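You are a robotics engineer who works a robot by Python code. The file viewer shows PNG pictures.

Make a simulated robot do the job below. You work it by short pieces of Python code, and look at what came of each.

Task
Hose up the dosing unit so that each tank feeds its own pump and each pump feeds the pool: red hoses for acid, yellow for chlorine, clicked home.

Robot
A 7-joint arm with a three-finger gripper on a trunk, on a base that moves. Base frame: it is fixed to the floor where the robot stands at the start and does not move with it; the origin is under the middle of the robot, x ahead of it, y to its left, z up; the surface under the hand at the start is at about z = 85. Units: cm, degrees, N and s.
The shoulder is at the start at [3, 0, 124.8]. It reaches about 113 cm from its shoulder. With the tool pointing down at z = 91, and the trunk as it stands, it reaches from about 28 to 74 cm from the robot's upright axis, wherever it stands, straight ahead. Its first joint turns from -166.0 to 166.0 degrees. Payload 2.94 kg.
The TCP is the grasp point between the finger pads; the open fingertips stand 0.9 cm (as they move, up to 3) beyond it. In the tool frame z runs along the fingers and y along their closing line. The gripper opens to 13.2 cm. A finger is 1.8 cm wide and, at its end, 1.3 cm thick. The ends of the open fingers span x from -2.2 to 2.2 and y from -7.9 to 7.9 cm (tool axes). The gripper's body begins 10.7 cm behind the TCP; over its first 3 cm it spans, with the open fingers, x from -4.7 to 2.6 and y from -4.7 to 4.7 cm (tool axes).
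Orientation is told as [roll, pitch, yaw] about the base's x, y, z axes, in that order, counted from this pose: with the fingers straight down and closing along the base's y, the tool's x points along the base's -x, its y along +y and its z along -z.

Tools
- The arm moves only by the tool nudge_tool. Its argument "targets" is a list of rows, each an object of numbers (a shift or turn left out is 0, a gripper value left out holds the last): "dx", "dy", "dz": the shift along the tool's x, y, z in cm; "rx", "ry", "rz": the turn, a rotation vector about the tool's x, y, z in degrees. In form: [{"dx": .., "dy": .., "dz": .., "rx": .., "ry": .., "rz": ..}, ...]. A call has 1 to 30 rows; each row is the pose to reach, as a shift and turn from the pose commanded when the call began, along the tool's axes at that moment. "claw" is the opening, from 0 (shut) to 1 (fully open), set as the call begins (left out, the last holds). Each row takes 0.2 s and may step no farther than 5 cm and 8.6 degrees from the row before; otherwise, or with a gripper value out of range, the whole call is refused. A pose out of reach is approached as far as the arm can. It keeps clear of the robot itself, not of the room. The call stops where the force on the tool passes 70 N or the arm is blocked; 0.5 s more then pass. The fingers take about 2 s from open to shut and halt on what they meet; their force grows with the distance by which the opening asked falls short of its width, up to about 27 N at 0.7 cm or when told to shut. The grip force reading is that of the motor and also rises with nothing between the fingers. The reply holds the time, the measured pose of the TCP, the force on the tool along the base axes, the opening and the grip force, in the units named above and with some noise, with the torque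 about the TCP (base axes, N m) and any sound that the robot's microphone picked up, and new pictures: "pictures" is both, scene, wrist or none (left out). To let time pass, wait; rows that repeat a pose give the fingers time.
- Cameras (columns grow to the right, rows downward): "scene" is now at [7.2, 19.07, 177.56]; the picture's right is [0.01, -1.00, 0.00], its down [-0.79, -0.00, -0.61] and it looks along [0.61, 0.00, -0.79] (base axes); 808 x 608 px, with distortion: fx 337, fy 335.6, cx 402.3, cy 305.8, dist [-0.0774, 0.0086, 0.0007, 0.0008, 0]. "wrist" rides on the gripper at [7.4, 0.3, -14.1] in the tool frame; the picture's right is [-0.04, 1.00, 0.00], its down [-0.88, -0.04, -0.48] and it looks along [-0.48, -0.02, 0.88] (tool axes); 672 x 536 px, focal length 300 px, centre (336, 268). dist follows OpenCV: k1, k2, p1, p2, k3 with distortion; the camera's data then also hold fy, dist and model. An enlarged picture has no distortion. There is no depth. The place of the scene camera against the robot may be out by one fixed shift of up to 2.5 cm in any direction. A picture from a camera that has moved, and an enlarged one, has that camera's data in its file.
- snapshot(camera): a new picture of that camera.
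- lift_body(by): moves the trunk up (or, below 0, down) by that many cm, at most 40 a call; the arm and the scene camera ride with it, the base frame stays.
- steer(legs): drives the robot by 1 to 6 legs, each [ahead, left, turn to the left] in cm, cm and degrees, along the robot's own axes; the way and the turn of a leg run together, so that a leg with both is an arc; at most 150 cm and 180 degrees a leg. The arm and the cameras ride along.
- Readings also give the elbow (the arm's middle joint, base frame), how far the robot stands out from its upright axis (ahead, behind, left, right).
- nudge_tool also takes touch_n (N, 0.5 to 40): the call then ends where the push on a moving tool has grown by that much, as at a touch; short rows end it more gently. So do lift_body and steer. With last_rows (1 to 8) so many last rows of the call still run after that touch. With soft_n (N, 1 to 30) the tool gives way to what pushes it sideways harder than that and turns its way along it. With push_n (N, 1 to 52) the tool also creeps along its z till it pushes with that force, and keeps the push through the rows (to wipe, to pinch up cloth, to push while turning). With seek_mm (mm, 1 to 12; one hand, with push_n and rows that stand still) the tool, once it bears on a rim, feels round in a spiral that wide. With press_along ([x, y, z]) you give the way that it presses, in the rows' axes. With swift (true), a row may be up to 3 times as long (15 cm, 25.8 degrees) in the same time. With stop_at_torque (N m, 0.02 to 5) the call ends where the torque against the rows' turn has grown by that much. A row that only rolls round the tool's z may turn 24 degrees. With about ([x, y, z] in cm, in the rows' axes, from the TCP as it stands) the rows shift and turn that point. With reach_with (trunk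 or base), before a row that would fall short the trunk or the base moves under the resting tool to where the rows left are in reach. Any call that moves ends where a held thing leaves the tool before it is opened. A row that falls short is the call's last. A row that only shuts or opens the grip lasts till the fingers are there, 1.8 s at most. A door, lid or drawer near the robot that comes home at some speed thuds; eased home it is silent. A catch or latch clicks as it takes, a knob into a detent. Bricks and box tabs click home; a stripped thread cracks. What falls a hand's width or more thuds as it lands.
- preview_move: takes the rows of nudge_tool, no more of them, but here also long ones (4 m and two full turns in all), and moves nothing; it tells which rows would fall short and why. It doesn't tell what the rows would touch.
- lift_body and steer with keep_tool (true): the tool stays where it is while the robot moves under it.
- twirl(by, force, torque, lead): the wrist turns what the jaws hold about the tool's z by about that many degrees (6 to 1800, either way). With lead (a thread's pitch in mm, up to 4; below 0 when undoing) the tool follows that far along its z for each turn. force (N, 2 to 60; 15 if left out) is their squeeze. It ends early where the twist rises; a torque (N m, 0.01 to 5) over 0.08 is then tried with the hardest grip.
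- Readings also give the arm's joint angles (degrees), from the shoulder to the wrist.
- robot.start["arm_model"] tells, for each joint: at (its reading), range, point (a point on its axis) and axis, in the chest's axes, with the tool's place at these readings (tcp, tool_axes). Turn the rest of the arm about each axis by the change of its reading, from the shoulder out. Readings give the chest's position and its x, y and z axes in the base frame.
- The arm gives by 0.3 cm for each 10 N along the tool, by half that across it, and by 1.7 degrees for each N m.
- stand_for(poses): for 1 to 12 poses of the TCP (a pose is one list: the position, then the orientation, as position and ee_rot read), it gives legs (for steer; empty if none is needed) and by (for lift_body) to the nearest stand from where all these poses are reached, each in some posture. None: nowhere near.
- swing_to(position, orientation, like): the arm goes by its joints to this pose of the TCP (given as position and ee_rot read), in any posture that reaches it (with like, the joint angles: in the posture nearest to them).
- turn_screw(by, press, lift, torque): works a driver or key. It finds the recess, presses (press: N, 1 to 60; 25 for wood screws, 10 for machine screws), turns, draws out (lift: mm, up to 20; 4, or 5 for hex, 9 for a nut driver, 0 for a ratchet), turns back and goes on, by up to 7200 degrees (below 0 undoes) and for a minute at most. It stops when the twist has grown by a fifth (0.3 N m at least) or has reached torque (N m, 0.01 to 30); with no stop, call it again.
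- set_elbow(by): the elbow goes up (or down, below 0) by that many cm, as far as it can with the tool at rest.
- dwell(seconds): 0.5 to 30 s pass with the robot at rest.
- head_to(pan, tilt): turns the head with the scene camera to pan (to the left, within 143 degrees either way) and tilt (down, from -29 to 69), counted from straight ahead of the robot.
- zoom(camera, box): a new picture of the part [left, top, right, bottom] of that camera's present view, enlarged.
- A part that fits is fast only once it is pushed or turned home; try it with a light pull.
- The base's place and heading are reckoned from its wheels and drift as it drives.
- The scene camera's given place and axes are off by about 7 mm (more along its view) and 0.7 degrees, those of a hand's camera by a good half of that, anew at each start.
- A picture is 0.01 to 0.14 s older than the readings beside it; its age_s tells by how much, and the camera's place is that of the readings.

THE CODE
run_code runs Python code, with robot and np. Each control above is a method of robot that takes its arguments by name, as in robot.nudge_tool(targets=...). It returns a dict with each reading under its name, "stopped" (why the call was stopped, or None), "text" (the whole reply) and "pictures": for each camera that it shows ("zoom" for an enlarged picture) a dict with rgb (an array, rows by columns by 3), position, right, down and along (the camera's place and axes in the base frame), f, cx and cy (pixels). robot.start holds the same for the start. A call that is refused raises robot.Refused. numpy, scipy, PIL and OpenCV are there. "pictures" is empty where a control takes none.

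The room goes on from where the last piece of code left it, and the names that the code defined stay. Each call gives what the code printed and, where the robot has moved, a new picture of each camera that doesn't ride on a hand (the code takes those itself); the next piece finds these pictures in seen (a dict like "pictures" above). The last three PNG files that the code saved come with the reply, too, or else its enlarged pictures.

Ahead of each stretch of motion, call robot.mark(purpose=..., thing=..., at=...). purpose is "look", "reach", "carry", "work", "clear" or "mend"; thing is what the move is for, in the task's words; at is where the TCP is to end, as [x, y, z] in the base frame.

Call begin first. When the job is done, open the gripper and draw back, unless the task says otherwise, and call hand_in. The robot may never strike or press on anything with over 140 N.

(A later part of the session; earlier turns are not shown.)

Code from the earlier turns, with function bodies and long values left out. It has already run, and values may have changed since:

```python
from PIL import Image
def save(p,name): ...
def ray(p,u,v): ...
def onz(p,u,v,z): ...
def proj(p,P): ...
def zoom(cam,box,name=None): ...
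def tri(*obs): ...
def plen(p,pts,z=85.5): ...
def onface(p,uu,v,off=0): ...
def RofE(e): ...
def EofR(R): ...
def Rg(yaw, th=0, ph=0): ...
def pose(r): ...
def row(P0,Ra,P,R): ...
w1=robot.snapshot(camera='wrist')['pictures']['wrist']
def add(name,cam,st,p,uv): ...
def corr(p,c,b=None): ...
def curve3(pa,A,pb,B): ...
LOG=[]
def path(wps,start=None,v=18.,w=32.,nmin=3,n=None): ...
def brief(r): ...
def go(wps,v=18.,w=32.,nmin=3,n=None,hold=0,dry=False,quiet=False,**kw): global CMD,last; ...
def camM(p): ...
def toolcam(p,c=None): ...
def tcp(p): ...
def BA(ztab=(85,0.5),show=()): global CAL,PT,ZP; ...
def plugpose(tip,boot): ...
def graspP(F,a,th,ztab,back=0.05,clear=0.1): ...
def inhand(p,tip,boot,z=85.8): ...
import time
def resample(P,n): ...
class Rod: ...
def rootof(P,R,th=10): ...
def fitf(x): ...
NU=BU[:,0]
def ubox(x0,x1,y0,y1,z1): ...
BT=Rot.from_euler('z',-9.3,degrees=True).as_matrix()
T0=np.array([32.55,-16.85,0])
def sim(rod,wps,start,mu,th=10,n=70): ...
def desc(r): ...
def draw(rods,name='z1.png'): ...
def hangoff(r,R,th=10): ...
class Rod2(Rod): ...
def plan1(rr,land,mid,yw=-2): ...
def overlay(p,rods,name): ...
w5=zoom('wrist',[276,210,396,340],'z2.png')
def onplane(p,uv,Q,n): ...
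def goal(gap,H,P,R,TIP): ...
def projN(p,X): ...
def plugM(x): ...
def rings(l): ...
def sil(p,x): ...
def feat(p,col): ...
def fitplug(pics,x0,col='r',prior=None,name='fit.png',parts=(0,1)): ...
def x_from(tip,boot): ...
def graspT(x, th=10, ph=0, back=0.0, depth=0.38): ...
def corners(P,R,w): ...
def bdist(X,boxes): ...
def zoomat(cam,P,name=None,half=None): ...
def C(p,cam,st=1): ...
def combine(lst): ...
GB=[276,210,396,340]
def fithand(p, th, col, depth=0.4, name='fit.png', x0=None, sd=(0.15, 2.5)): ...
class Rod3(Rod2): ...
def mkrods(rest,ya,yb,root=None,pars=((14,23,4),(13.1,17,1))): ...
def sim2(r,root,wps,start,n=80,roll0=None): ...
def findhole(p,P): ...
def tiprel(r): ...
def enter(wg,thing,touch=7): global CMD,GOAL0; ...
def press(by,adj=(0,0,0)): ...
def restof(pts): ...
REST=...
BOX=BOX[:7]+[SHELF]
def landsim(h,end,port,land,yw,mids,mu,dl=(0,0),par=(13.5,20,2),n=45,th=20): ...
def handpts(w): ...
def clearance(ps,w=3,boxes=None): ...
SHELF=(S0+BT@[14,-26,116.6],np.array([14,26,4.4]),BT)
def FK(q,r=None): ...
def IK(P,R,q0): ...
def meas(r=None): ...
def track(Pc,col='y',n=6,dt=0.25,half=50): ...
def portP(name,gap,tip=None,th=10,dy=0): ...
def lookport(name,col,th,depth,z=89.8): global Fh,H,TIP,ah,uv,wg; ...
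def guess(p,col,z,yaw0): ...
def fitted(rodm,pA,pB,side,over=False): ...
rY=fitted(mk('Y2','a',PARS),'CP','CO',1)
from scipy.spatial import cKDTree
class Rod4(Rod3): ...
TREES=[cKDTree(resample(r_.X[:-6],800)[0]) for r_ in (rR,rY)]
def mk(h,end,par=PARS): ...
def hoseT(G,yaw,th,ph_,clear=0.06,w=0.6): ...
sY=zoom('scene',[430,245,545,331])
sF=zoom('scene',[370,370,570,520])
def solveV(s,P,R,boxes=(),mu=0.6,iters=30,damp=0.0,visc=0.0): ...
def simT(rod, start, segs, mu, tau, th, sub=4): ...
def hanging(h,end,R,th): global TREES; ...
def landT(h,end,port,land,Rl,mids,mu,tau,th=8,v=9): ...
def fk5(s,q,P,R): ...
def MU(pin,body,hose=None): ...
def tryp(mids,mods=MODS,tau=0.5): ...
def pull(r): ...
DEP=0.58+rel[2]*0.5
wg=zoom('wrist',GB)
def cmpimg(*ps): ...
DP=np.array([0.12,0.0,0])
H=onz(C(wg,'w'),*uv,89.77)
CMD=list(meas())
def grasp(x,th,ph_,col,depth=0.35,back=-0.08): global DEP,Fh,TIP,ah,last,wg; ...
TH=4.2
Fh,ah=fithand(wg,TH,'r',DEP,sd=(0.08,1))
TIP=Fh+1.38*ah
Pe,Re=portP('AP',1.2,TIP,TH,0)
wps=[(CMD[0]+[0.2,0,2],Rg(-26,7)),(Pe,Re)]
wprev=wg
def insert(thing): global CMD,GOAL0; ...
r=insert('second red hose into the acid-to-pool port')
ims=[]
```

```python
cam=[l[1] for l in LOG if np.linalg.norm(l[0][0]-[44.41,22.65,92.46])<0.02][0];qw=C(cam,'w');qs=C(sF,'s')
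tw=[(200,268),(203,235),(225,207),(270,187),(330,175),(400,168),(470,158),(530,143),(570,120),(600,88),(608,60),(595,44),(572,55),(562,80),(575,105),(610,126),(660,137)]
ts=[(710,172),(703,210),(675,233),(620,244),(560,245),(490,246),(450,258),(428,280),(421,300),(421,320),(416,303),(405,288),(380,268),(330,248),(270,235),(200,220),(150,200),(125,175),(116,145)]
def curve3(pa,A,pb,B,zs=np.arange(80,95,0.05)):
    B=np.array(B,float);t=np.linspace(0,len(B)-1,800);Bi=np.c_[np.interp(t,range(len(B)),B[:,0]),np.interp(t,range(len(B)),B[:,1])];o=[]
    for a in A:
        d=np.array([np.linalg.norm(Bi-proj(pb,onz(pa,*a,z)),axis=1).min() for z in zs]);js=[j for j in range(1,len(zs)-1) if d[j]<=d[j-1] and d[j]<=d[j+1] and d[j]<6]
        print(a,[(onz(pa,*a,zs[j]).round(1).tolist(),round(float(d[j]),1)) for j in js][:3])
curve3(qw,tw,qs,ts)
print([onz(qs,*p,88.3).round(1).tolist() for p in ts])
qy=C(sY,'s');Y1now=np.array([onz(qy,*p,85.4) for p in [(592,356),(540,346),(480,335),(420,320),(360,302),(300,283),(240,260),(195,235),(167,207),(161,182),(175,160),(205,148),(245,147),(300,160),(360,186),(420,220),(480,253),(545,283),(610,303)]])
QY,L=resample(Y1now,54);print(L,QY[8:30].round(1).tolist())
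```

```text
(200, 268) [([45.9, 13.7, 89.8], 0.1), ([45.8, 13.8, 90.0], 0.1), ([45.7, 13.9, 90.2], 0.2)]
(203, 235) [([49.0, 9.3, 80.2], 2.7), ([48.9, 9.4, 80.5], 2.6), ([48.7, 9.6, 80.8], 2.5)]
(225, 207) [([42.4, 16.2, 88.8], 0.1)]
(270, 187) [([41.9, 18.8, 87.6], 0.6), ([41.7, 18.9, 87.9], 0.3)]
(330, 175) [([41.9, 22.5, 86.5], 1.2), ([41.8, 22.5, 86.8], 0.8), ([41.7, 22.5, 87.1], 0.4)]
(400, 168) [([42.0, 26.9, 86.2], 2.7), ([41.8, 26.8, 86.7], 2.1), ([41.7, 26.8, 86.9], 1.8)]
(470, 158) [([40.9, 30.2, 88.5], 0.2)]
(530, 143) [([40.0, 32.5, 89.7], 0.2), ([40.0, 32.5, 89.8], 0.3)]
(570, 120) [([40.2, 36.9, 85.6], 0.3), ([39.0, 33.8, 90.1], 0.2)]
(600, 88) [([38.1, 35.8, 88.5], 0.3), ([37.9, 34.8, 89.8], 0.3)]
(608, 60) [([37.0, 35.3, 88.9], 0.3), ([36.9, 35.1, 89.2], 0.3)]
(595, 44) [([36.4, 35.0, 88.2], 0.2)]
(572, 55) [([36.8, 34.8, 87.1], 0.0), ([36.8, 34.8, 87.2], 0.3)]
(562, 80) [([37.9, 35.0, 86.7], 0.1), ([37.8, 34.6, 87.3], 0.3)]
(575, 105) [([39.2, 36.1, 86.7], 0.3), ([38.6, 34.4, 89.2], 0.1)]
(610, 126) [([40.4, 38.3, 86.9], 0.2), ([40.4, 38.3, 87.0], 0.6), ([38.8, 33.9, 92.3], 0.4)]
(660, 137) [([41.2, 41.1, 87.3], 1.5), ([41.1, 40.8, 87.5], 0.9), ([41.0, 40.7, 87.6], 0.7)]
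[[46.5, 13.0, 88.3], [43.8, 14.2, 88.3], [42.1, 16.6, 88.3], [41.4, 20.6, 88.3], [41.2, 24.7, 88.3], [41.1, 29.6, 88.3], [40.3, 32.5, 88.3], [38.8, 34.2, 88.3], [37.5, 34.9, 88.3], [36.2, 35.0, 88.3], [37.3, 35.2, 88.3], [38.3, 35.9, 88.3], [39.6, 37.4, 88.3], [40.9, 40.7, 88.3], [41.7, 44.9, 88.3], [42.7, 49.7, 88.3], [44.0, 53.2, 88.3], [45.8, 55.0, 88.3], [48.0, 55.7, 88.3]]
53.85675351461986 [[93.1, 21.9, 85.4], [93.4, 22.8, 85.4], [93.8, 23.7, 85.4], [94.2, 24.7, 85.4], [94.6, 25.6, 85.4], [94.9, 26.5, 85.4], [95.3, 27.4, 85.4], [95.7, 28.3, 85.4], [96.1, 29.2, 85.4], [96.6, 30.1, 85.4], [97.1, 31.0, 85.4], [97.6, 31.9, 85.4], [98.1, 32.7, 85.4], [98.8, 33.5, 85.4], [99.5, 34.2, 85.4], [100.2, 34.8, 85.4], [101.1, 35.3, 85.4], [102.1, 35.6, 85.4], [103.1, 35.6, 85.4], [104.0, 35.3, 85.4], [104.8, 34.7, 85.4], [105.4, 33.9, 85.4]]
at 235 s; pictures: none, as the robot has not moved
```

```python
RED1=np.array([(45.9,13.7,89.8),(43.8,14.6,89.4),(42.4,16.2,89),(41.3,19.5,88.7),(41,23,88.6),(41,27,88.8),(40.7,30,89.2),(40,32.5,89.7),(39,33.8,90.1),(37.9,34.8,89.8),(36.9,35.2,89.1),(36.4,35,88.2),(36.8,34.8,87.1),(37.9,35,86.7),(39.2,36.1,86.7),(40.4,38.3,86.9),(41.2,41,87.4),(41.9,45,88),(42.7,49.7,88.7),(44,53.2,89.3),(45.6,55,89.6),(47.6,55.8,89.8)])
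def setrail(sag):
    global TREES
    Q=resample(RED1,800)[0];Q[:,2]-=sag*np.sin(np.linspace(0,np.pi,801));TREES=[cKDTree(Q),cKDTree(resample(rY.X[:-6],800)[0])]
setrail(0.8)
REST['Y1']=(Y1now,-112,-109.5)
print([onz(C(w1,'w'),*p,102).round(1) for p in [(357,34),(354,180),(314,32),(320,165)]])
def run(end,port,land,yw,mids,mods=((0.05,0.4),(0.1,0.6)),pr=True):
    print(end,port,land,yw,mids);out=[]
    for m in mods:
        r_,Pl_,trk=landT('Y1',end,port,land,Rg(yw,20),mids,MU(*m),0.5,th=6);out.append(r_)
        print('   ',m,desc(r_),Pl_.round(0),[X[-1].round(0).astype(int).tolist() for X in trk[6::8]])
    return out
t0=time.time();rs=[]
rs+=run('a','CI',(52,35.2,86.6),-70,[(6,4,40,-70,14),(1,4,26,-50,7),(0,2,12,-20,5)])[:1]
rs+=run('a','CI',(47,36,85.4),-70,[(2,4,40,-70,14),(0,4,26,-50,7),(0,2,12,-20,5)])[:1]
rs+=run('a','CI',(47,38,85.4),-45,[(3,0,40,-45,14),(1,-2,26,-35,7),(0,-1,12,-20,5)])[:1]
rs+=run('b','CT',(52,35.2,86.6),70,[(6,-6,40,70,14),(1,-6,26,50,7),(0,-3,12,20,5)])[:1]
rs+=run('b','CT',(47,35,85.4),45,[(3,0,40,45,14),(1,2,26,35,7),(0,1,12,20,5)])[:1]
draw(rs);print(time.time()-t0)
```

```text
[array([ 50.5,  37.4, 102. ]), array([ 64.3,  36.9, 102. ]), array([ 50.2,  33.2, 102. ]), array([ 62.5,  33. , 102. ])]
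a CI (52, 35.2, 86.6) -70 [(6, 4, 40, -70, 14), (1, 4, 26, -50, 7), (0, 2, 12, -20, 5)]
    (0.05, 0.4) B [50.2 36.5 87.1] yaw -2 pitch 7 edge 8.8 face -0.1 zmin 75 [ 51.  27. 142.] [[60, 35, 86], [66, 35, 87], [61, 36, 87], [53, 36, 87], [53, 36, 87], [53, 36, 87]]
    (0.1, 0.6) B [54.2 34.3 87. ] yaw -6 pitch 3 edge 13.1 face -4.1 zmin 77 [ 51.  27. 142.] [[57, 35, 86], [64, 35, 86], [61, 35, 87], [58, 34, 87], [57, 34, 87], [57, 34, 87]]
a CI (47, 36, 85.4) -70 [(2, 4, 40, -70, 14), (0, 4, 26, -50, 7), (0, 2, 12, -20, 5)]
    (0.05, 0.4) B [33.9 35.  42.1] yaw -148 pitch -89 edge -7.0 face 16.1 zmin 40 [ 46.  28. 141.] [[49, 49, 85], [50, 61, 85], [50, 60, 85], [45, 53, 91], [39, 48, 52]]
    (0.1, 0.6) B [42.4 44.5 89.2] yaw 44 pitch 42 edge -0.2 face 8.1 zmin 70 [ 46.  28. 141.] [[49, 41, 85], [49, 41, 85], [49, 44, 86], [44, 46, 90], [44, 46, 91]]
a CI (47, 38, 85.4) -45 [(3, 0, 40, -45, 14), (1, -2, 26, -35, 7), (0, -1, 12, -20, 5)]
    (0.05, 0.4) B [42.1 49.4 72.9] yaw 56 pitch -2 edge -1.3 face 8.6 zmin 69 [ 50.  30. 141.] [[49, 49, 85], [50, 54, 85], [49, 53, 85], [45, 49, 90], [44, 48, 91]]
    (0.1, 0.6) B [48.9 47.4 88.1] yaw 36 pitch -6 edge 5.7 face 1.7 zmin 76 [ 50.  30. 141.] [[49, 47, 85], [50, 53, 85], [49, 52, 85], [51, 49, 88], [51, 49, 88]]
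b CT (52, 35.2, 86.6) 70 [(6, -6, 40, 70, 14), (1, -6, 26, 50, 7), (0, -3, 12, 20, 5)]
    (0.05, 0.4) B [49.8 34.3 87. ] yaw -8 pitch 8 edge 8.7 face 0.3 zmin 74 [ 51.  43. 142.] [[61, 34, 86], [66, 33, 87], [62, 34, 87], [52, 34, 87], [52, 34, 87], [52, 34, 87]]
    (0.1, 0.6) B [54.5 36.2 87. ] yaw -8 pitch 0 edge 13.1 face -4.4 zmin 79 [ 51.  43. 142.] [[58, 34, 86], [64, 33, 87], [62, 34, 87], [57, 36, 87], [57, 36, 87], [57, 36, 87]]
b CT (47, 35, 85.4) 45 [(3, 0, 40, 45, 14), (1, 2, 26, 35, 7), (0, 1, 12, 20, 5)]
    (0.05, 0.4) B [41.2 28.6 86.5] yaw -50 pitch 41 edge 1.2 face 8.6 zmin 69 [ 50.  43. 141.] [[48, 25, 85], [48, 21, 86], [48, 22, 86], [45, 26, 88], [45, 27, 89]]
    (0.1, 0.6) B [46.8 28.7 86.7] yaw -26 pitch 9 edge 6.7 face 3.0 zmin 73 [ 50.  43. 141.] [[48, 26, 85], [48, 22, 86], [48, 22, 86], [48, 26, 87], [49, 27, 87]]
18.817128896713257
at 235 s; pictures: z1.png
```

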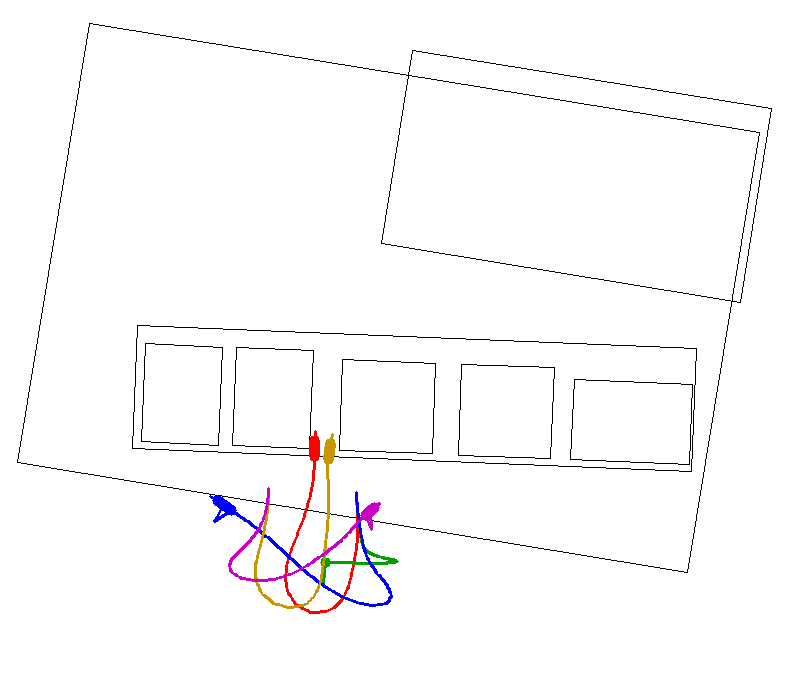

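```python
WALL=(T0+BT@[63.6+10,48,130],np.array([10,150,100]),BT)
G=QY[19].copy();G[2]=85.3;d=QY[17]-QY[21];yw=np.degrees(np.arctan2(d[1],d[0]));print(G,yw)
for th_,ph_ in ((3,3),(4,6),(4,8)):
    Pg,R=hoseT(G,yw,th_,ph_);print(Pg,Pg-26.8*R[:,2],clearance([(Pg,R)],2.5,[SHELF]),clearance([(Pg,R)],2.5,[WALL]))
    wps=[(CMD[0]+[-1.0,0,3.5],Rg(-3,4)),([47,-2,104],Rg(-10,3)),([56,14,111],Rg(-40,3)),([68,34,109],Rg(-75,3,2)),([86,39,101],Rg(-108,4,ph_)),(Pg+[-2,2,6.5],Rg(yw+3,th_,ph_)),(Pg-R[:,2]*3,R)]
    ps=go(wps+[(Pg,R)],v=19,dry=True);print(clearance(ps[2:],2.8),clearance(ps,2.8,[SHELF]))
```

```text
[97.57  31.872 85.3  ] -123.08224514543079
[97.526 32.081 88.183] [ 97.118  34.021 114.909] ((np.float64(5.08), 0, array([  0. ,   0. , -26.8,   4.7])), np.float64(27.17)) ((np.float64(1.67), 0, array([  8. ,   0.3, -15. ,   2.6])), np.float64(4.08))
28 every row is in reach
((np.float64(0.83), 0, array([-1.3 ,  2.45,  0.3 ,  1.1 ])), np.float64(0.0)) ((np.float64(4.27), 23, array([ -4.7,   5.3, -16.5,   0. ])), np.float64(10.9))
[97.422 32.217 88.266] [ 96.101  35.309 114.854] ((np.float64(6.18), 0, array([  0. ,   0. , -26.8,   4.7])), np.float64(26.91)) ((np.float64(2.37), 0, array([  8. ,   0.3, -15. ,   2.6])), np.float64(4.09))
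28 every row is in reach
((np.float64(0.83), 0, array([-1.3 ,  2.45,  0.3 ,  1.1 ])), np.float64(-0.05)) ((np.float64(4.93), 24, array([ -4.7,   5.3, -16.5,   0. ])), np.float64(10.87))
[97.331 32.281 88.308] [ 95.234  35.878 114.783] ((np.float64(6.6), 0, array([  0. ,   0. , -26.8,   4.7])), np.float64(26.77)) ((np.float64(2.93), 0, array([  8. ,   0.3, -15. ,   2.6])), np.float64(4.1))
27 every row is in reach
((np.float64(0.82), 0, array([-1.3 ,  2.45,  0.3 ,  1.1 ])), np.float64(-0.09)) ((np.float64(5.06), 23, array([ -4.7,   5.3, -16.5,   0. ])), np.float64(10.95))
at 235 s; pictures: scene
```

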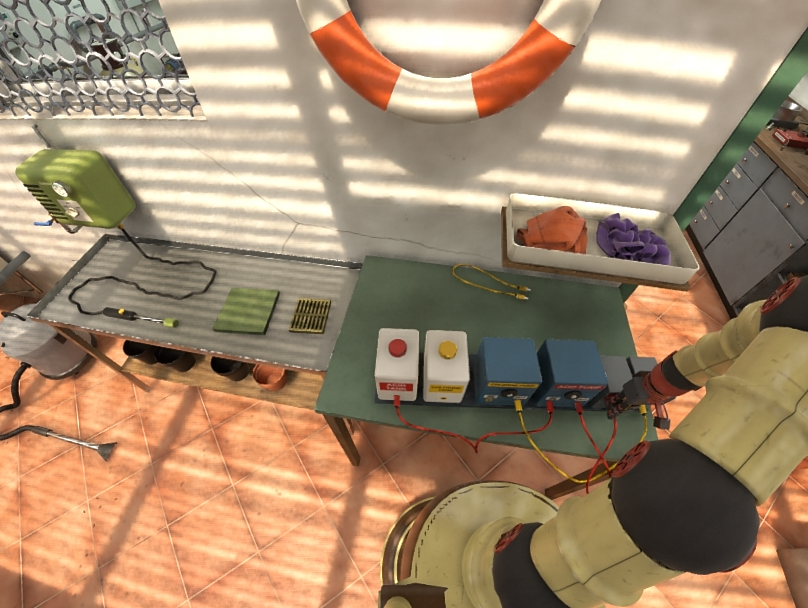

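```python
import inspect
Pg,R=hoseT(G,yw,4,6)
wps=[(CMD[0]+[-1.0,0,3.5],Rg(-3,4)),([46,-2,106],Rg(-10,3)),([56,14,112],Rg(-40,3)),([68,34,110],Rg(-75,3,2)),([86,39,101],Rg(-108,4,6)),(Pg+[-2,2,6.5],Rg(yw+3,4,6)),(Pg-R[:,2]*3,R)]
ps=go(wps,v=19,dry=True)
print(clearance(ps[3:],2.6),clearance(ps,2.6,[SHELF]),clearance(ps,2.6,[WALL]))
print([clearance([p],2.6)[1] for p in ps])
print(Pg,len(ps))
p=zoomat('scene',[85,25,85],'z1.png',half=110)
```

```text
28 every row is in reach
((np.float64(1.39), 0, array([-1.3 ,  2.35,  0.3 ,  1.1 ])), np.float64(0.73)) ((np.float64(4.82), 25, array([ -4.7,   5.3, -16.5,   0. ])), np.float64(10.48)) ((np.float64(2.58), 27, array([  8. ,   0.3, -15. ,   2.6])), np.float64(4.24))
[np.float64(0.01), np.float64(0.46), np.float64(0.84), np.float64(0.73), np.float64(3.14), np.float64(2.81), np.float64(3.08), np.float64(4.61), np.float64(5.85), np.float64(6.62), np.float64(6.85), np.float64(6.67), np.float64(6.42), np.float64(6.05), np.float64(5.58), np.float64(5.25), np.float64(5.5), np.float64(7.07), np.float64(10.31), np.float64(14.02), np.float64(13.62), np.float64(11.67), np.float64(9.76), np.float64(7.83), np.float64(6.03), np.float64(4.39), np.float64(3.3), np.float64(2.93)]
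[97.422 32.217 88.266] 28
at 235 s; pictures: scene, z1.png
```

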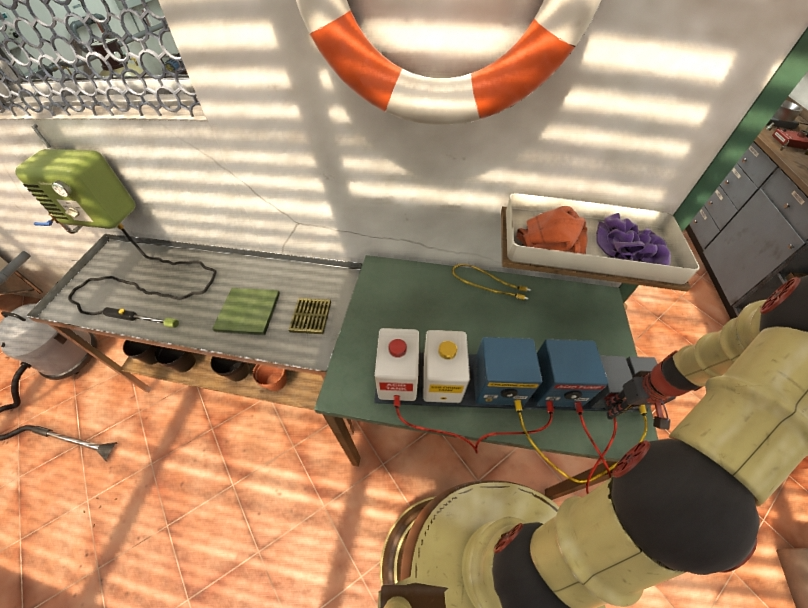

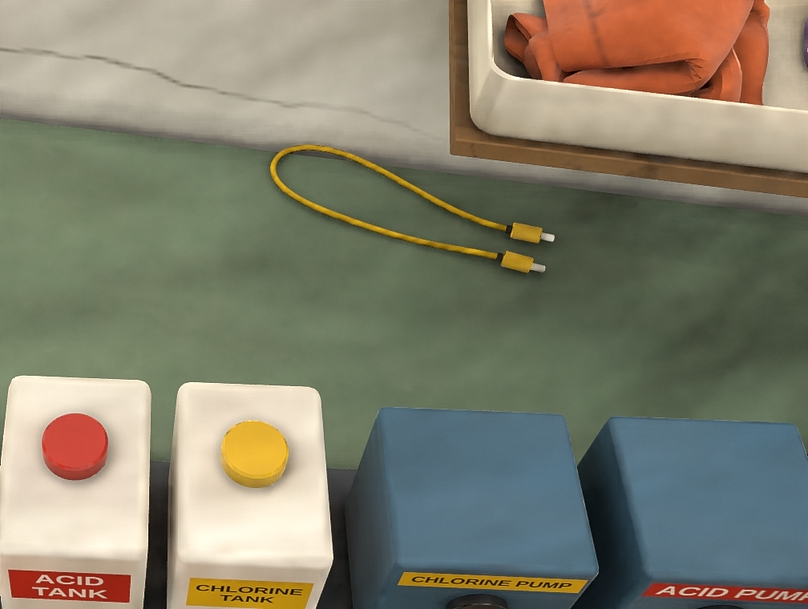

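```python
robot.mark(purpose='clear',thing='red hose plug in ACID TO POOL',at=[float(x) for x in CMD[0]])
r=robot.nudge_tool(targets=[{}],claw=0.2);last=r;print(r['gripper_width'],r['contact_force'],[l for l in r['text'].split('\n') if 'heard' in l])
wps=[(CMD[0]+[-1.0,0,3.5],Rg(-3,4)),([45.3,-2,106],Rg(-10,3)),([56,14,112],Rg(-40,3)),([68,34,110],Rg(-75,3,2)),([86,39,101],Rg(-108,4,6)),(Pg+[-2,2,6.5],Rg(yw+3,4,6)),(Pg-R[:,2]*3,R)]
ps=go(wps,v=19,dry=True)
c1,c2,c3=clearance(ps[3:],2.6),clearance(ps,2.6,[SHELF]),clearance(ps,2.6,[WALL]);print(c1,c2,c3)
assert c1[1]>0.6 and c2[0][0]>4 and c3[0][0]>2 and len(ps)<=30
wz=zoom('wrist',GB,'z2.png')
robot.mark(purpose='reach',thing='yellow hose',at=[float(x) for x in Pg])
r=go(wps,v=19)
save(r['w'],'w.png')
p=zoomat('wrist',G,'z1.png',half=110)
```

```text
2.68 [-0.6, 0.5, 0.0] []
28 every row is in reach
((np.float64(1.47), 0, array([-1.3 ,  2.35,  0.3 ,  1.1 ])), np.float64(0.8)) ((np.float64(4.82), 25, array([ -4.7,   5.3, -16.5,   0. ])), np.float64(10.47)) ((np.float64(2.58), 27, array([  8. ,   0.3, -15. ,   2.6])), np.float64(4.24))
time: 243.5
position: [97.12, 32.56, 91.29]
ee_rot: [5.9, -3.9, -123.3]
contact_force: [-0.6, 0.5, 0.1]
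ft_torque: [0.0, -0.04, 0.01]
gripper_width: 2.68
finger_force: 0.0
joint angles: [0.3, 75.4, 2.6, 35.6, -7.2, 63.5, 126.0]
elbow: [55.5, 35.95, 131.42]
joints allow a turn about the tool's z of: [40.0, -290.0]
trunk travel left (down, up): [-31.5, 22.5]
stopped None cmd [97.274 32.563 91.242] [   6.015   -3.978 -123.501]
at 243 s; pictures: scene, z2.png, w.png, z1.png
```

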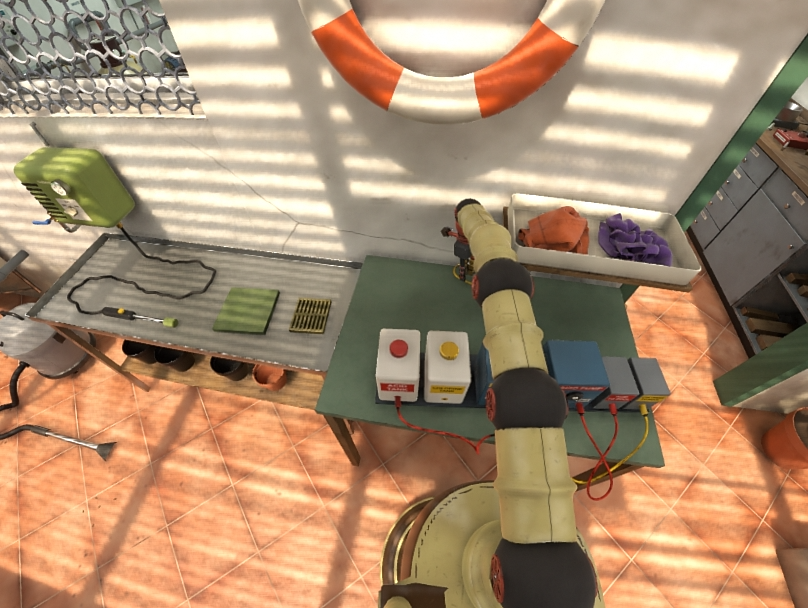

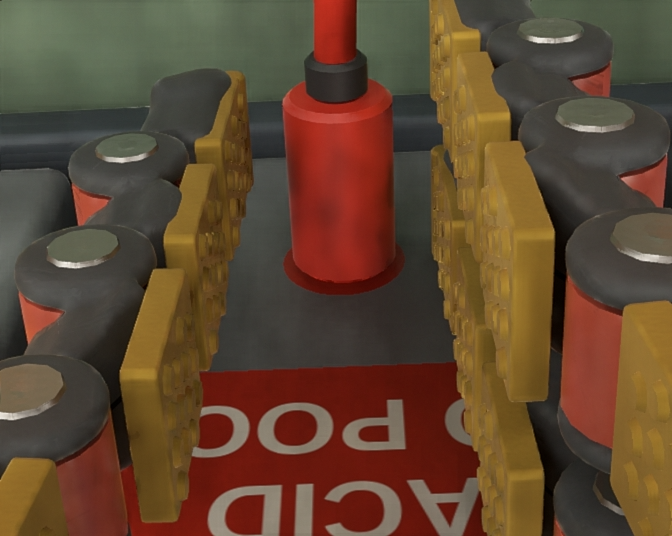

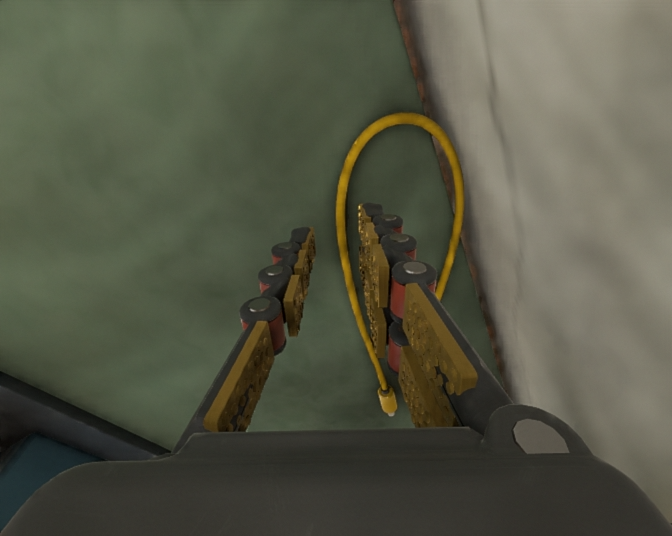

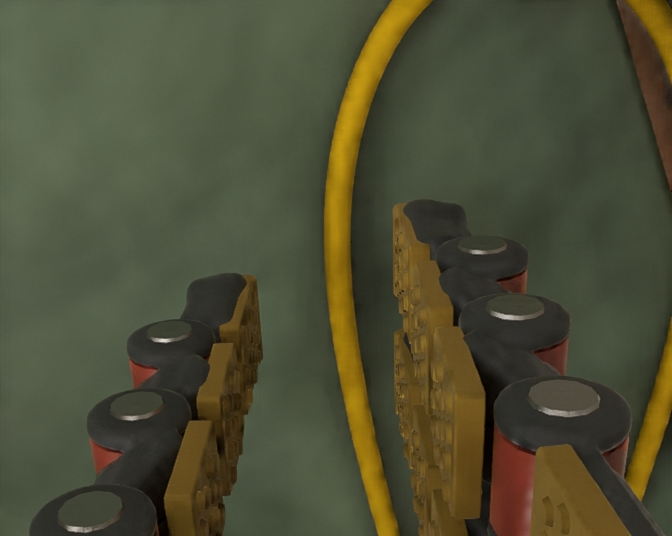

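```python
f=feat(p,'y')[0];pts=[]
for v_ in range(200,520,30):
    rowv=f[v_,290:395 if v_<470 else 410];m=np.where(rowv>0.55*rowv.max())[0]
    # first run only
    br=np.where(np.diff(m)>1)[0];m=m[:br[0]+1] if len(br) else m
    pts.append(onz(p,290+m.mean(),v_,85.3))
pts=np.array(pts);P,Rn=tcp(p['raw'])
print(pts.round(2));print(((pts-P)@Rn).round(2));print('G',(G-P)@Rn, P, CMD[0])
```

```text
[[98.55 33.23 85.3 ]
 [98.14 32.66 85.3 ]
 [97.74 32.05 85.3 ]
 [97.33 31.41 85.3 ]
 [96.94 30.72 85.3 ]
 [96.55 29.99 85.3 ]
 [96.18 29.2  85.3 ]
 [95.78 28.38 85.3 ]
 [95.38 27.52 85.3 ]
 [94.99 26.59 85.3 ]
 [94.59 25.62 85.3 ]]
[[ 1.56  0.3   5.79]
 [ 0.87  0.26  5.84]
 [ 0.14  0.26  5.89]
 [-0.62  0.27  5.94]
 [-1.41  0.31  6.  ]
 [-2.23  0.38  6.07]
 [-3.09  0.5   6.14]
 [-3.99  0.62  6.21]
 [-4.93  0.75  6.29]
 [-5.92  0.93  6.38]
 [-6.95  1.11  6.47]]
G [-0.102  0.216  5.901] [97.178 32.739 91.129] [97.274 32.563 91.242]
at 243 s; pictures: none, as the robot has not moved
```

```python
G2=pts[2].copy()
Pg,R=hoseT(G2,yw,4,6,clear=0.02,w=1.6)
Pm,_=meas();off=CMD[0]-P;off[2]=(CMD[0]-Pm)[2];print(off);CMD[0]=CMD[0]-off
print(clearance([(Pg,R)],1.6,[WALL]),clearance([(Pg,R)],1.6,[SHELF]))
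robot.mark(purpose='reach',thing='yellow hose',at=[float(x) for x in Pg])
r=go([(Pg-R[:,2]*1.3,R),(Pg,R)],v=3,touch_n=3.5,claw=0.125)
print('rel',R.T@(meas()[0]-Pg), corners(*meas(),1.6)[:,2].round(2))
zoom('wrist',GB,'z1.png');
```

```text
[ 0.096 -0.176  0.033]
((np.float64(2.24), 0, array([  8. ,   0.3, -15. ,   2.6])), np.float64(4.36)) ((np.float64(6.39), 0, array([  0. ,   0. , -26.8,   4.7])), np.float64(27.01))
time: 245.7
position: [97.52, 32.35, 88.34]
ee_rot: [5.8, -4.0, -123.3]
contact_force: [0.2, 0.5, -0.2]
ft_torque: [0.0, -0.01, 0.01]
gripper_width: 1.7
finger_force: 0.0
joint angles: [0.5, 80.2, 1.4, 31.4, -7.2, 64.1, 125.7]
elbow: [55.96, 35.39, 127.95]
joints allow a turn about the tool's z of: [40.0, -290.0]
trunk travel left (down, up): [-31.5, 22.5]
stopped None cmd [97.59  32.398 88.278] [   6.015   -3.978 -123.501]
rel [-0.062  0.    -0.015] [85.18 85.05 85.3  85.17 85.25 85.38 85.37 85.5  85.43 85.56 85.55 85.68]
at 246 s; pictures: scene, z1.png
```

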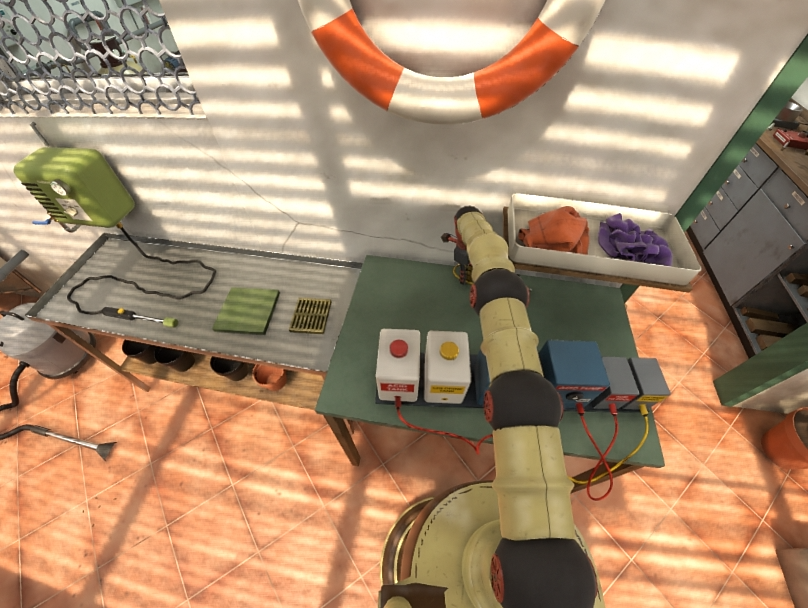

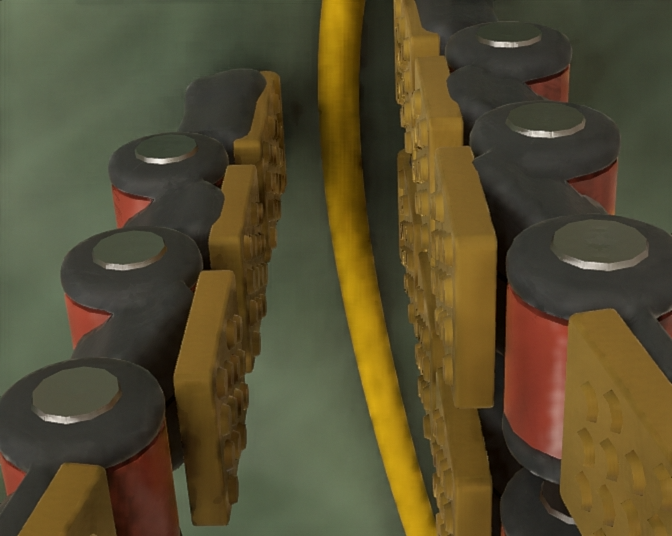

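```python
r=go([(CMD[0]+CMD[1][:,2]*0.1,CMD[1])],n=1,hold=4,claw=0.012)
print(r.get('mean force'))
zoom('wrist',GB,'z1.png');
Pd=CMD[0]+np.array([-13,26,0.3]);Rd=Rg(yw+8,4,5)
wps=[(CMD[0]+[-0.6,1.0,0.8],CMD[1]),(Pd+[1,-2,0.6],Rd),(Pd,Rd)]
ps=go(wps,v=9,dry=True);print(clearance(ps,0.6,BOX[1:]+[WALL]))
```

```text
time: 246.7
position: [97.53, 32.16, 88.22]
ee_rot: [5.6, -4.2, -123.3]
contact_force: [0.4, -0.2, -0.1]
mean force: [-0.21, -0.28, -0.02]
ft_torque: [-0.01, 0.0, 0.0]
gripper_width: 0.54
finger_force: 26.7
joint angles: [0.6, 80.5, 1.3, 31.1, -7.3, 64.3, 125.7]
elbow: [55.64, 35.35, 127.89]
joints allow a turn about the tool's z of: [40.0, -290.0]
trunk travel left (down, up): [-31.5, 22.5]
stopped None cmd [97.595 32.386 88.179] [   6.015   -3.978 -123.501]
[-0.21, -0.28, -0.02]
19 every row is in reach
((np.float64(2.34), 0, array([  8. ,   0.3, -15. ,   2.6])), np.float64(4.92))
at 247 s; pictures: scene, z1.png
```

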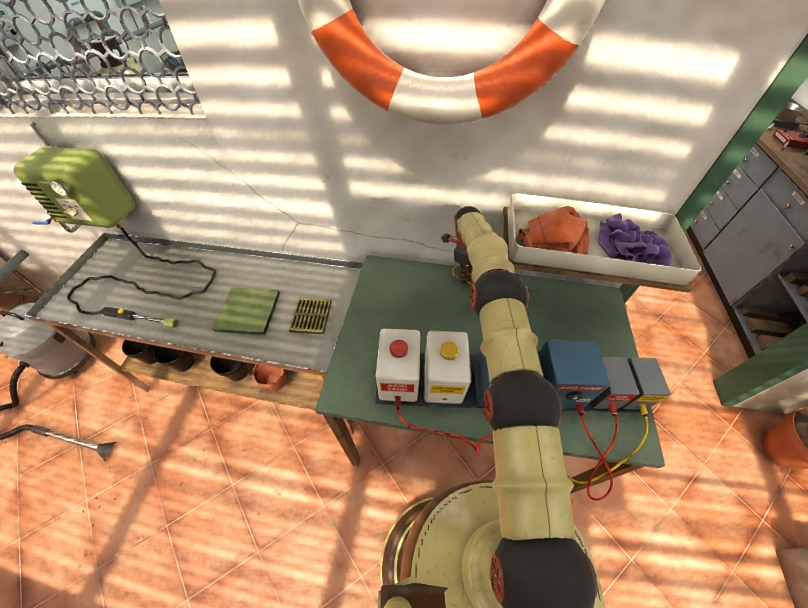

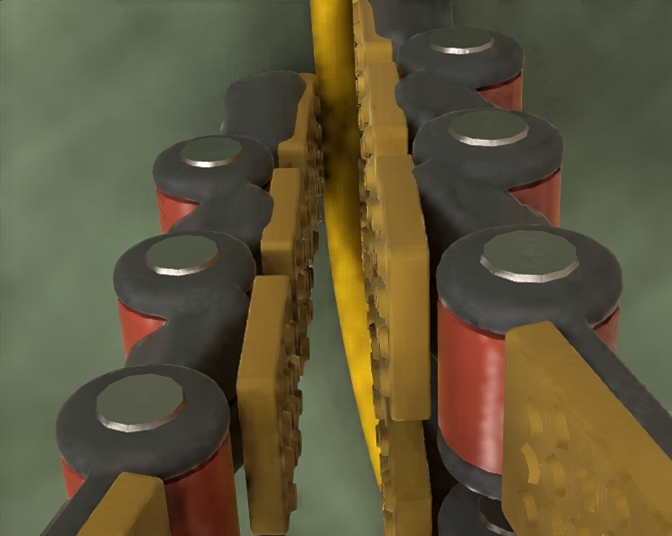

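```python
robot.mark(purpose='carry',thing='yellow hose',at=[float(x) for x in Pd])
r=go(wps,v=9)
save(r['w'],'w.png')
p=zoomat('scene',[80,40,85.8],'z1.png',half=70)
```

```text
time: 251.6
position: [84.49, 58.34, 88.51]
ee_rot: [4.7, -3.9, -115.3]
contact_force: [-0.4, 0.0, -0.1]
ft_torque: [0.0, 0.02, -0.01]
gripper_width: 0.54
finger_force: 27.6
joint angles: [-19.0, 57.4, 15.8, 57.3, -8.1, 48.6, 139.7]
elbow: [50.32, 49.75, 139.38]
joints allow a turn about the tool's z of: [30.0, -310.0]
trunk travel left (down, up): [-31.5, 22.5]
stopped None cmd [84.595 58.386 88.479] [   5.012   -3.985 -115.431]
at 252 s; pictures: scene, w.png, z1.png
```

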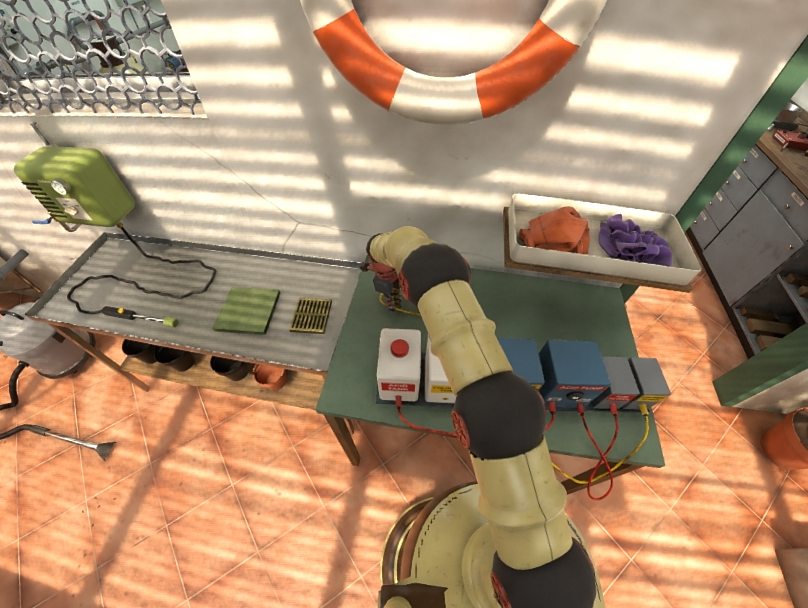

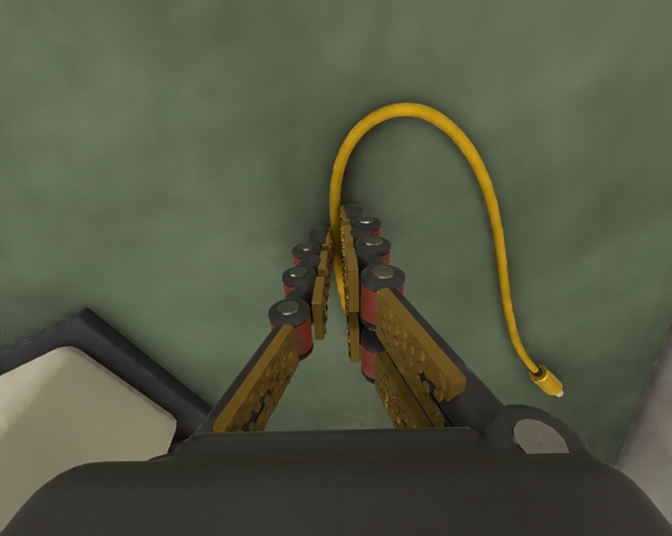

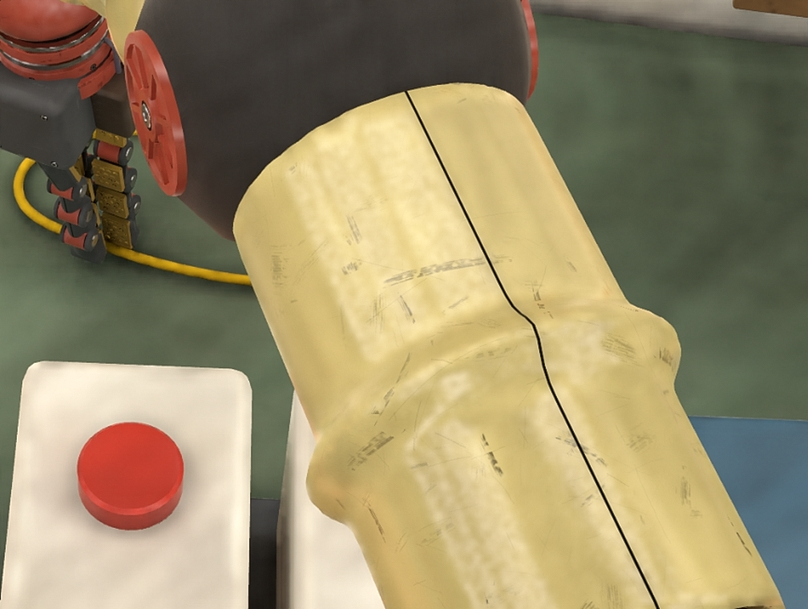

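```python
robot.mark(purpose='clear',thing='yellow hose',at=[float(x) for x in CMD[0]])
r=robot.nudge_tool(targets=[{}],claw=0.2);last=r
w_=robot.snapshot(camera='wrist')['pictures']['wrist'];save(w_,'w.png')
Pb=onz(C(w_,'w'),547,381,85.8);print(Pb)
pz=zoomat('wrist',Pb,'z1.png',half=90)
```

```text
[94.765 35.82  85.8  ]
at 253 s; pictures: scene, w.png, z1.png
```

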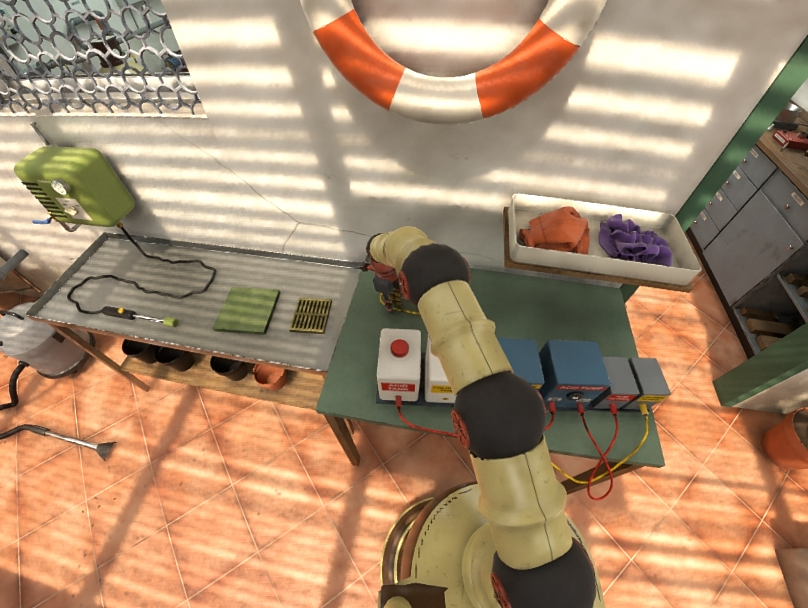

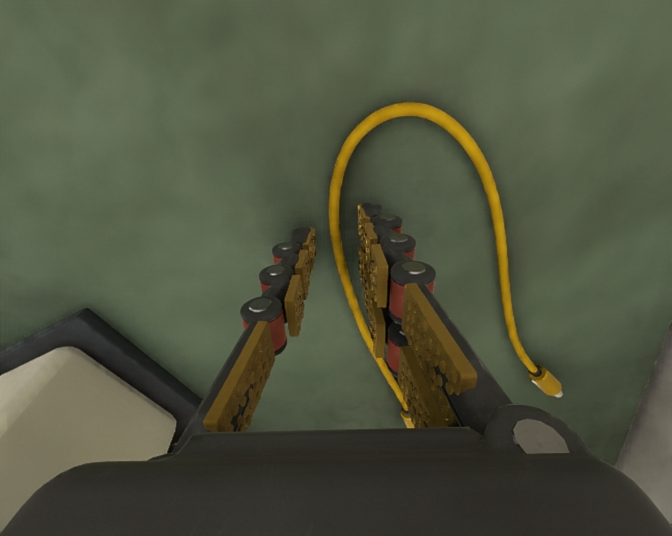

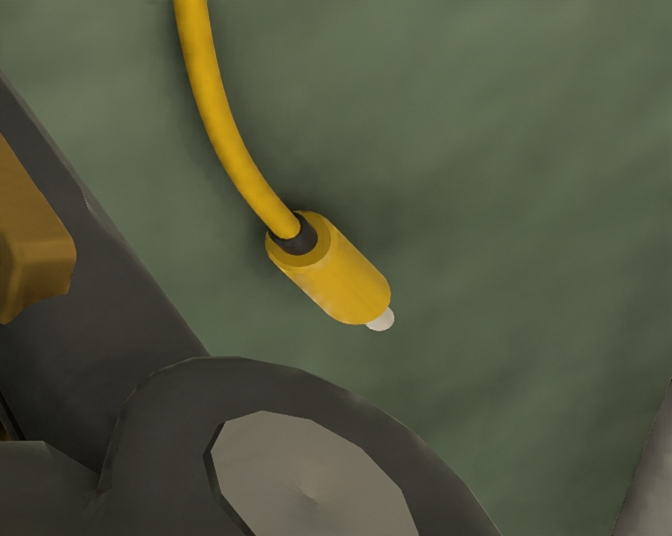

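```python
tip=onz(pz,381,320,85.8);boot=onz(pz,288,229,85.8);x0=x_from(tip,boot);print(tip,boot,x0)
xb=fitplug([pz],x0,'y',prior={2:(85.8,0.03),4:(0,2)})
print('a',onz(C(w_,'w'),406,412,85.8))
Pg,R=graspT(xb,6,0,back=-0.08,depth=0.48)
wps=[(CMD[0]+[0.3,-0.5,3],CMD[1]),(Pg+[-1.5,4,5],Rg(xb[3]-6,6,1)),(Pg-R[:,2]*3.2,R)]
ps=go(wps,v=14,dry=True);print(Pg,clearance(ps,2.7,BOX[1:]),clearance(ps,2.7,[WALL]),clearance([(Pg,R)],2.7,[SHELF]))
print(robot.preview_move(targets=[row(*CMD,Pg,R)])['text'])
```

```text
[95.592 32.88  85.8  ] [93.901 38.179 85.8  ] [ 95.039  34.615  85.8   -72.298   0.   ]
plug [ 95.075  34.516  85.804 -71.858   3.302] rms 1.28 98
a [82.011 38.937 85.8  ]
13 every row is in reach
[94.277 36.95  88.164] ((np.float64(9.3), 12, array([ -4.7,  -5.3, -16.5,   0. ])), np.float64(14.32)) ((np.float64(5.8), 12, array([ -4.7,   5.3, -13.7,   0. ])), np.float64(8.04)) ((np.float64(10.64), 0, array([ -4.7,  -5.3, -16.5,   0. ])), np.float64(28.57))
every row is in reach
at 253 s; pictures: scene, fit.png
```

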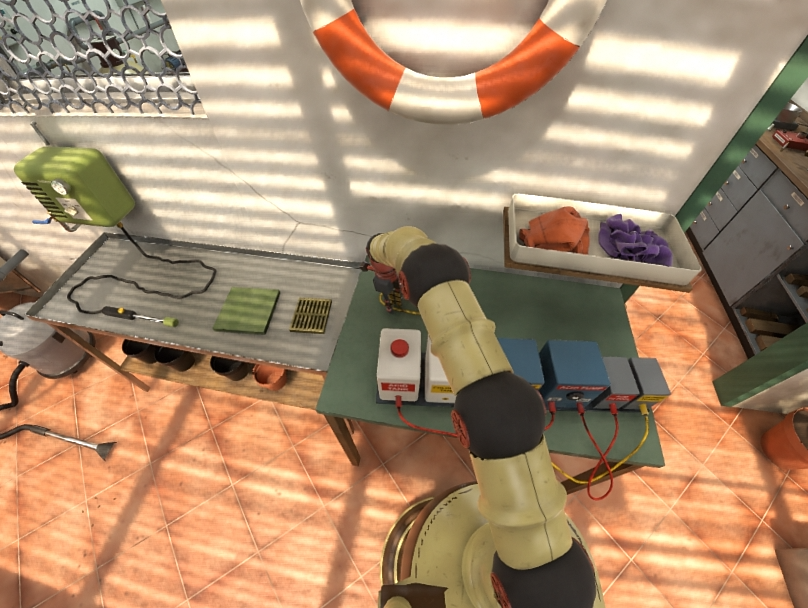

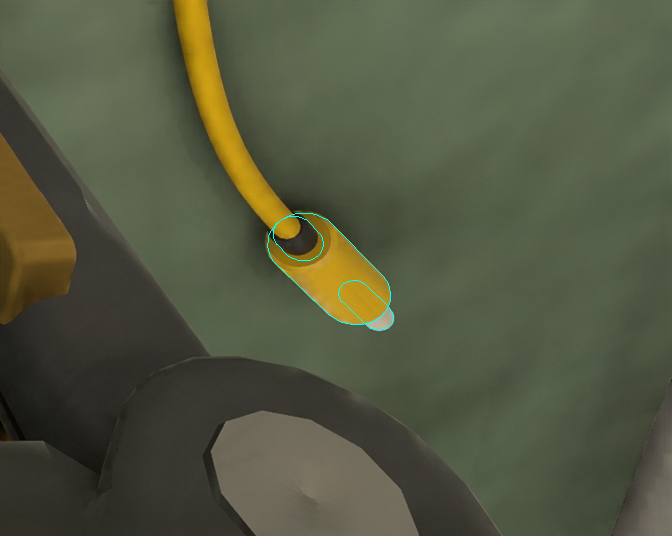

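```python
xb[4]=0
Pg,R=graspT(xb,6,0,back=-0.08,depth=0.48)
wps=[(CMD[0]+[0.3,-0.5,3],CMD[1]),(Pg+[-1.5,4,5],Rg(xb[3]-6,6,1)),(Pg-R[:,2]*3.2,R)]
robot.mark(purpose='reach',thing='yellow hose plug',at=[float(x) for x in Pg])
r=go(wps,v=14);save(r['w'],'w.png')
pz2=zoomat('wrist',xb[:3]-plugM(xb)[:,0]*1.2,'z1.png',half=60)
xb2=fitplug([pz2],xb,'y',prior={2:(85.8,0.03),4:(0,1)})
```

```text
time: 256.0
position: [94.07, 36.86, 91.62]
ee_rot: [-0.3, -5.9, -71.7]
contact_force: [0.8, -0.3, -0.8]
ft_torque: [-0.01, -0.01, -0.01]
gripper_width: 2.59
finger_force: 0.0
joint angles: [-2.4, 67.4, 7.9, 43.7, -6.6, 59.4, 77.6]
elbow: [54.66, 37.95, 135.15]
joints allow a turn about the tool's z of: [90.0, -250.0]
trunk travel left (down, up): [-31.5, 22.5]
stopped None cmd [94.217 37.135 91.49 ] [  0.     -6.    -71.858]
plug [ 94.969  34.858  85.803 -71.733   0.103] rms 0.51 109
at 256 s; pictures: scene, w.png, z1.png, fit.png
```

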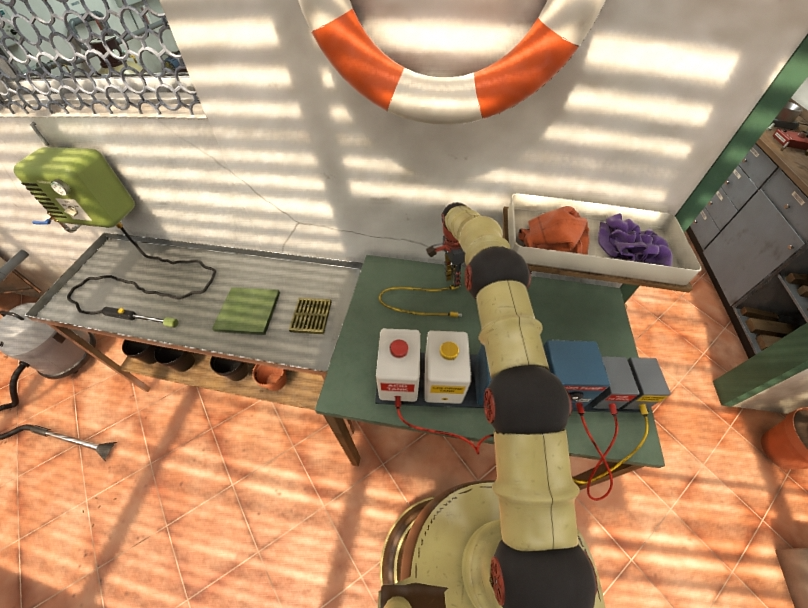

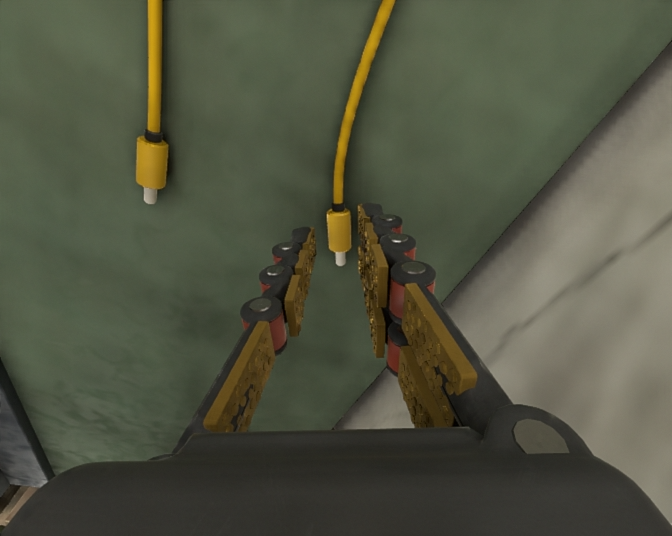

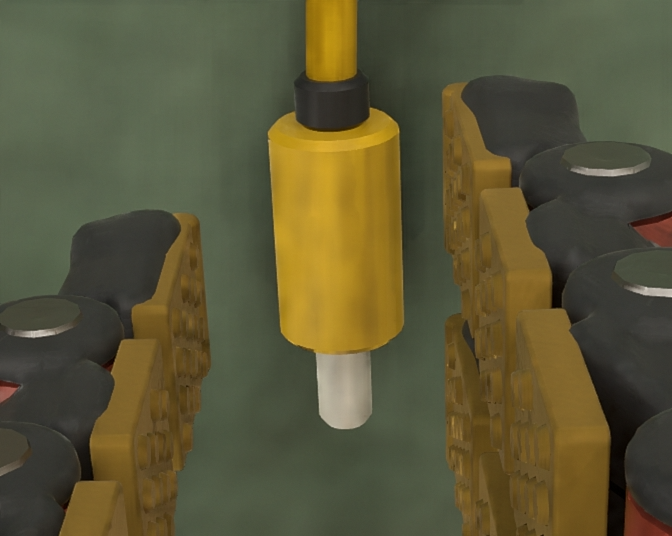

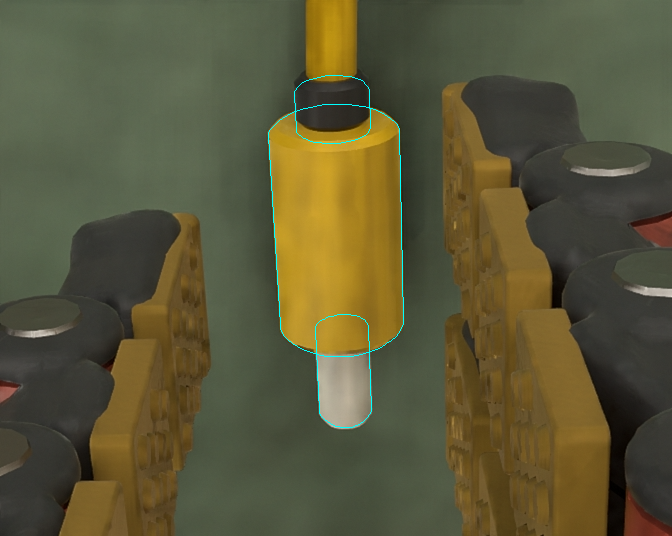

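```python
shapeY1=zoomat('scene',[87,50,85.3],None,half=60)
xb2[4]=0
Pg,R=graspT(xb2,6,0,back=-0.08,depth=0.48)
robot.mark(purpose='reach',thing='yellow hose plug',at=[float(x) for x in Pg])
grasp(xb2,6,0,'y',depth=0.48)
cmpimg(w5,wg)
```

```text
off [ 0.103  0.052 -0.046]
((np.float64(1.77), 0, array([1.3  , 2.345, 0.3  , 1.1  ])), np.float64(0.09))
None [0.4, 0.3, 0.0] rel [-0.017 -0.034  0.053]
1.55 26.9 [-0.16, 0.07, -0.09] [-2.5, 70.4, 8.1, 41.9, -6.8, 58.1, 77.9]
plug [ 2.529 -0.041 -2.468 -0.548  4.118] rms 0.67 109
nominal front 2.5
[-2.257 -0.041  2.719] [-0.999 -0.01   0.033]
at 259 s; pictures: scene, z1.png, fit.png, cmp.png
```

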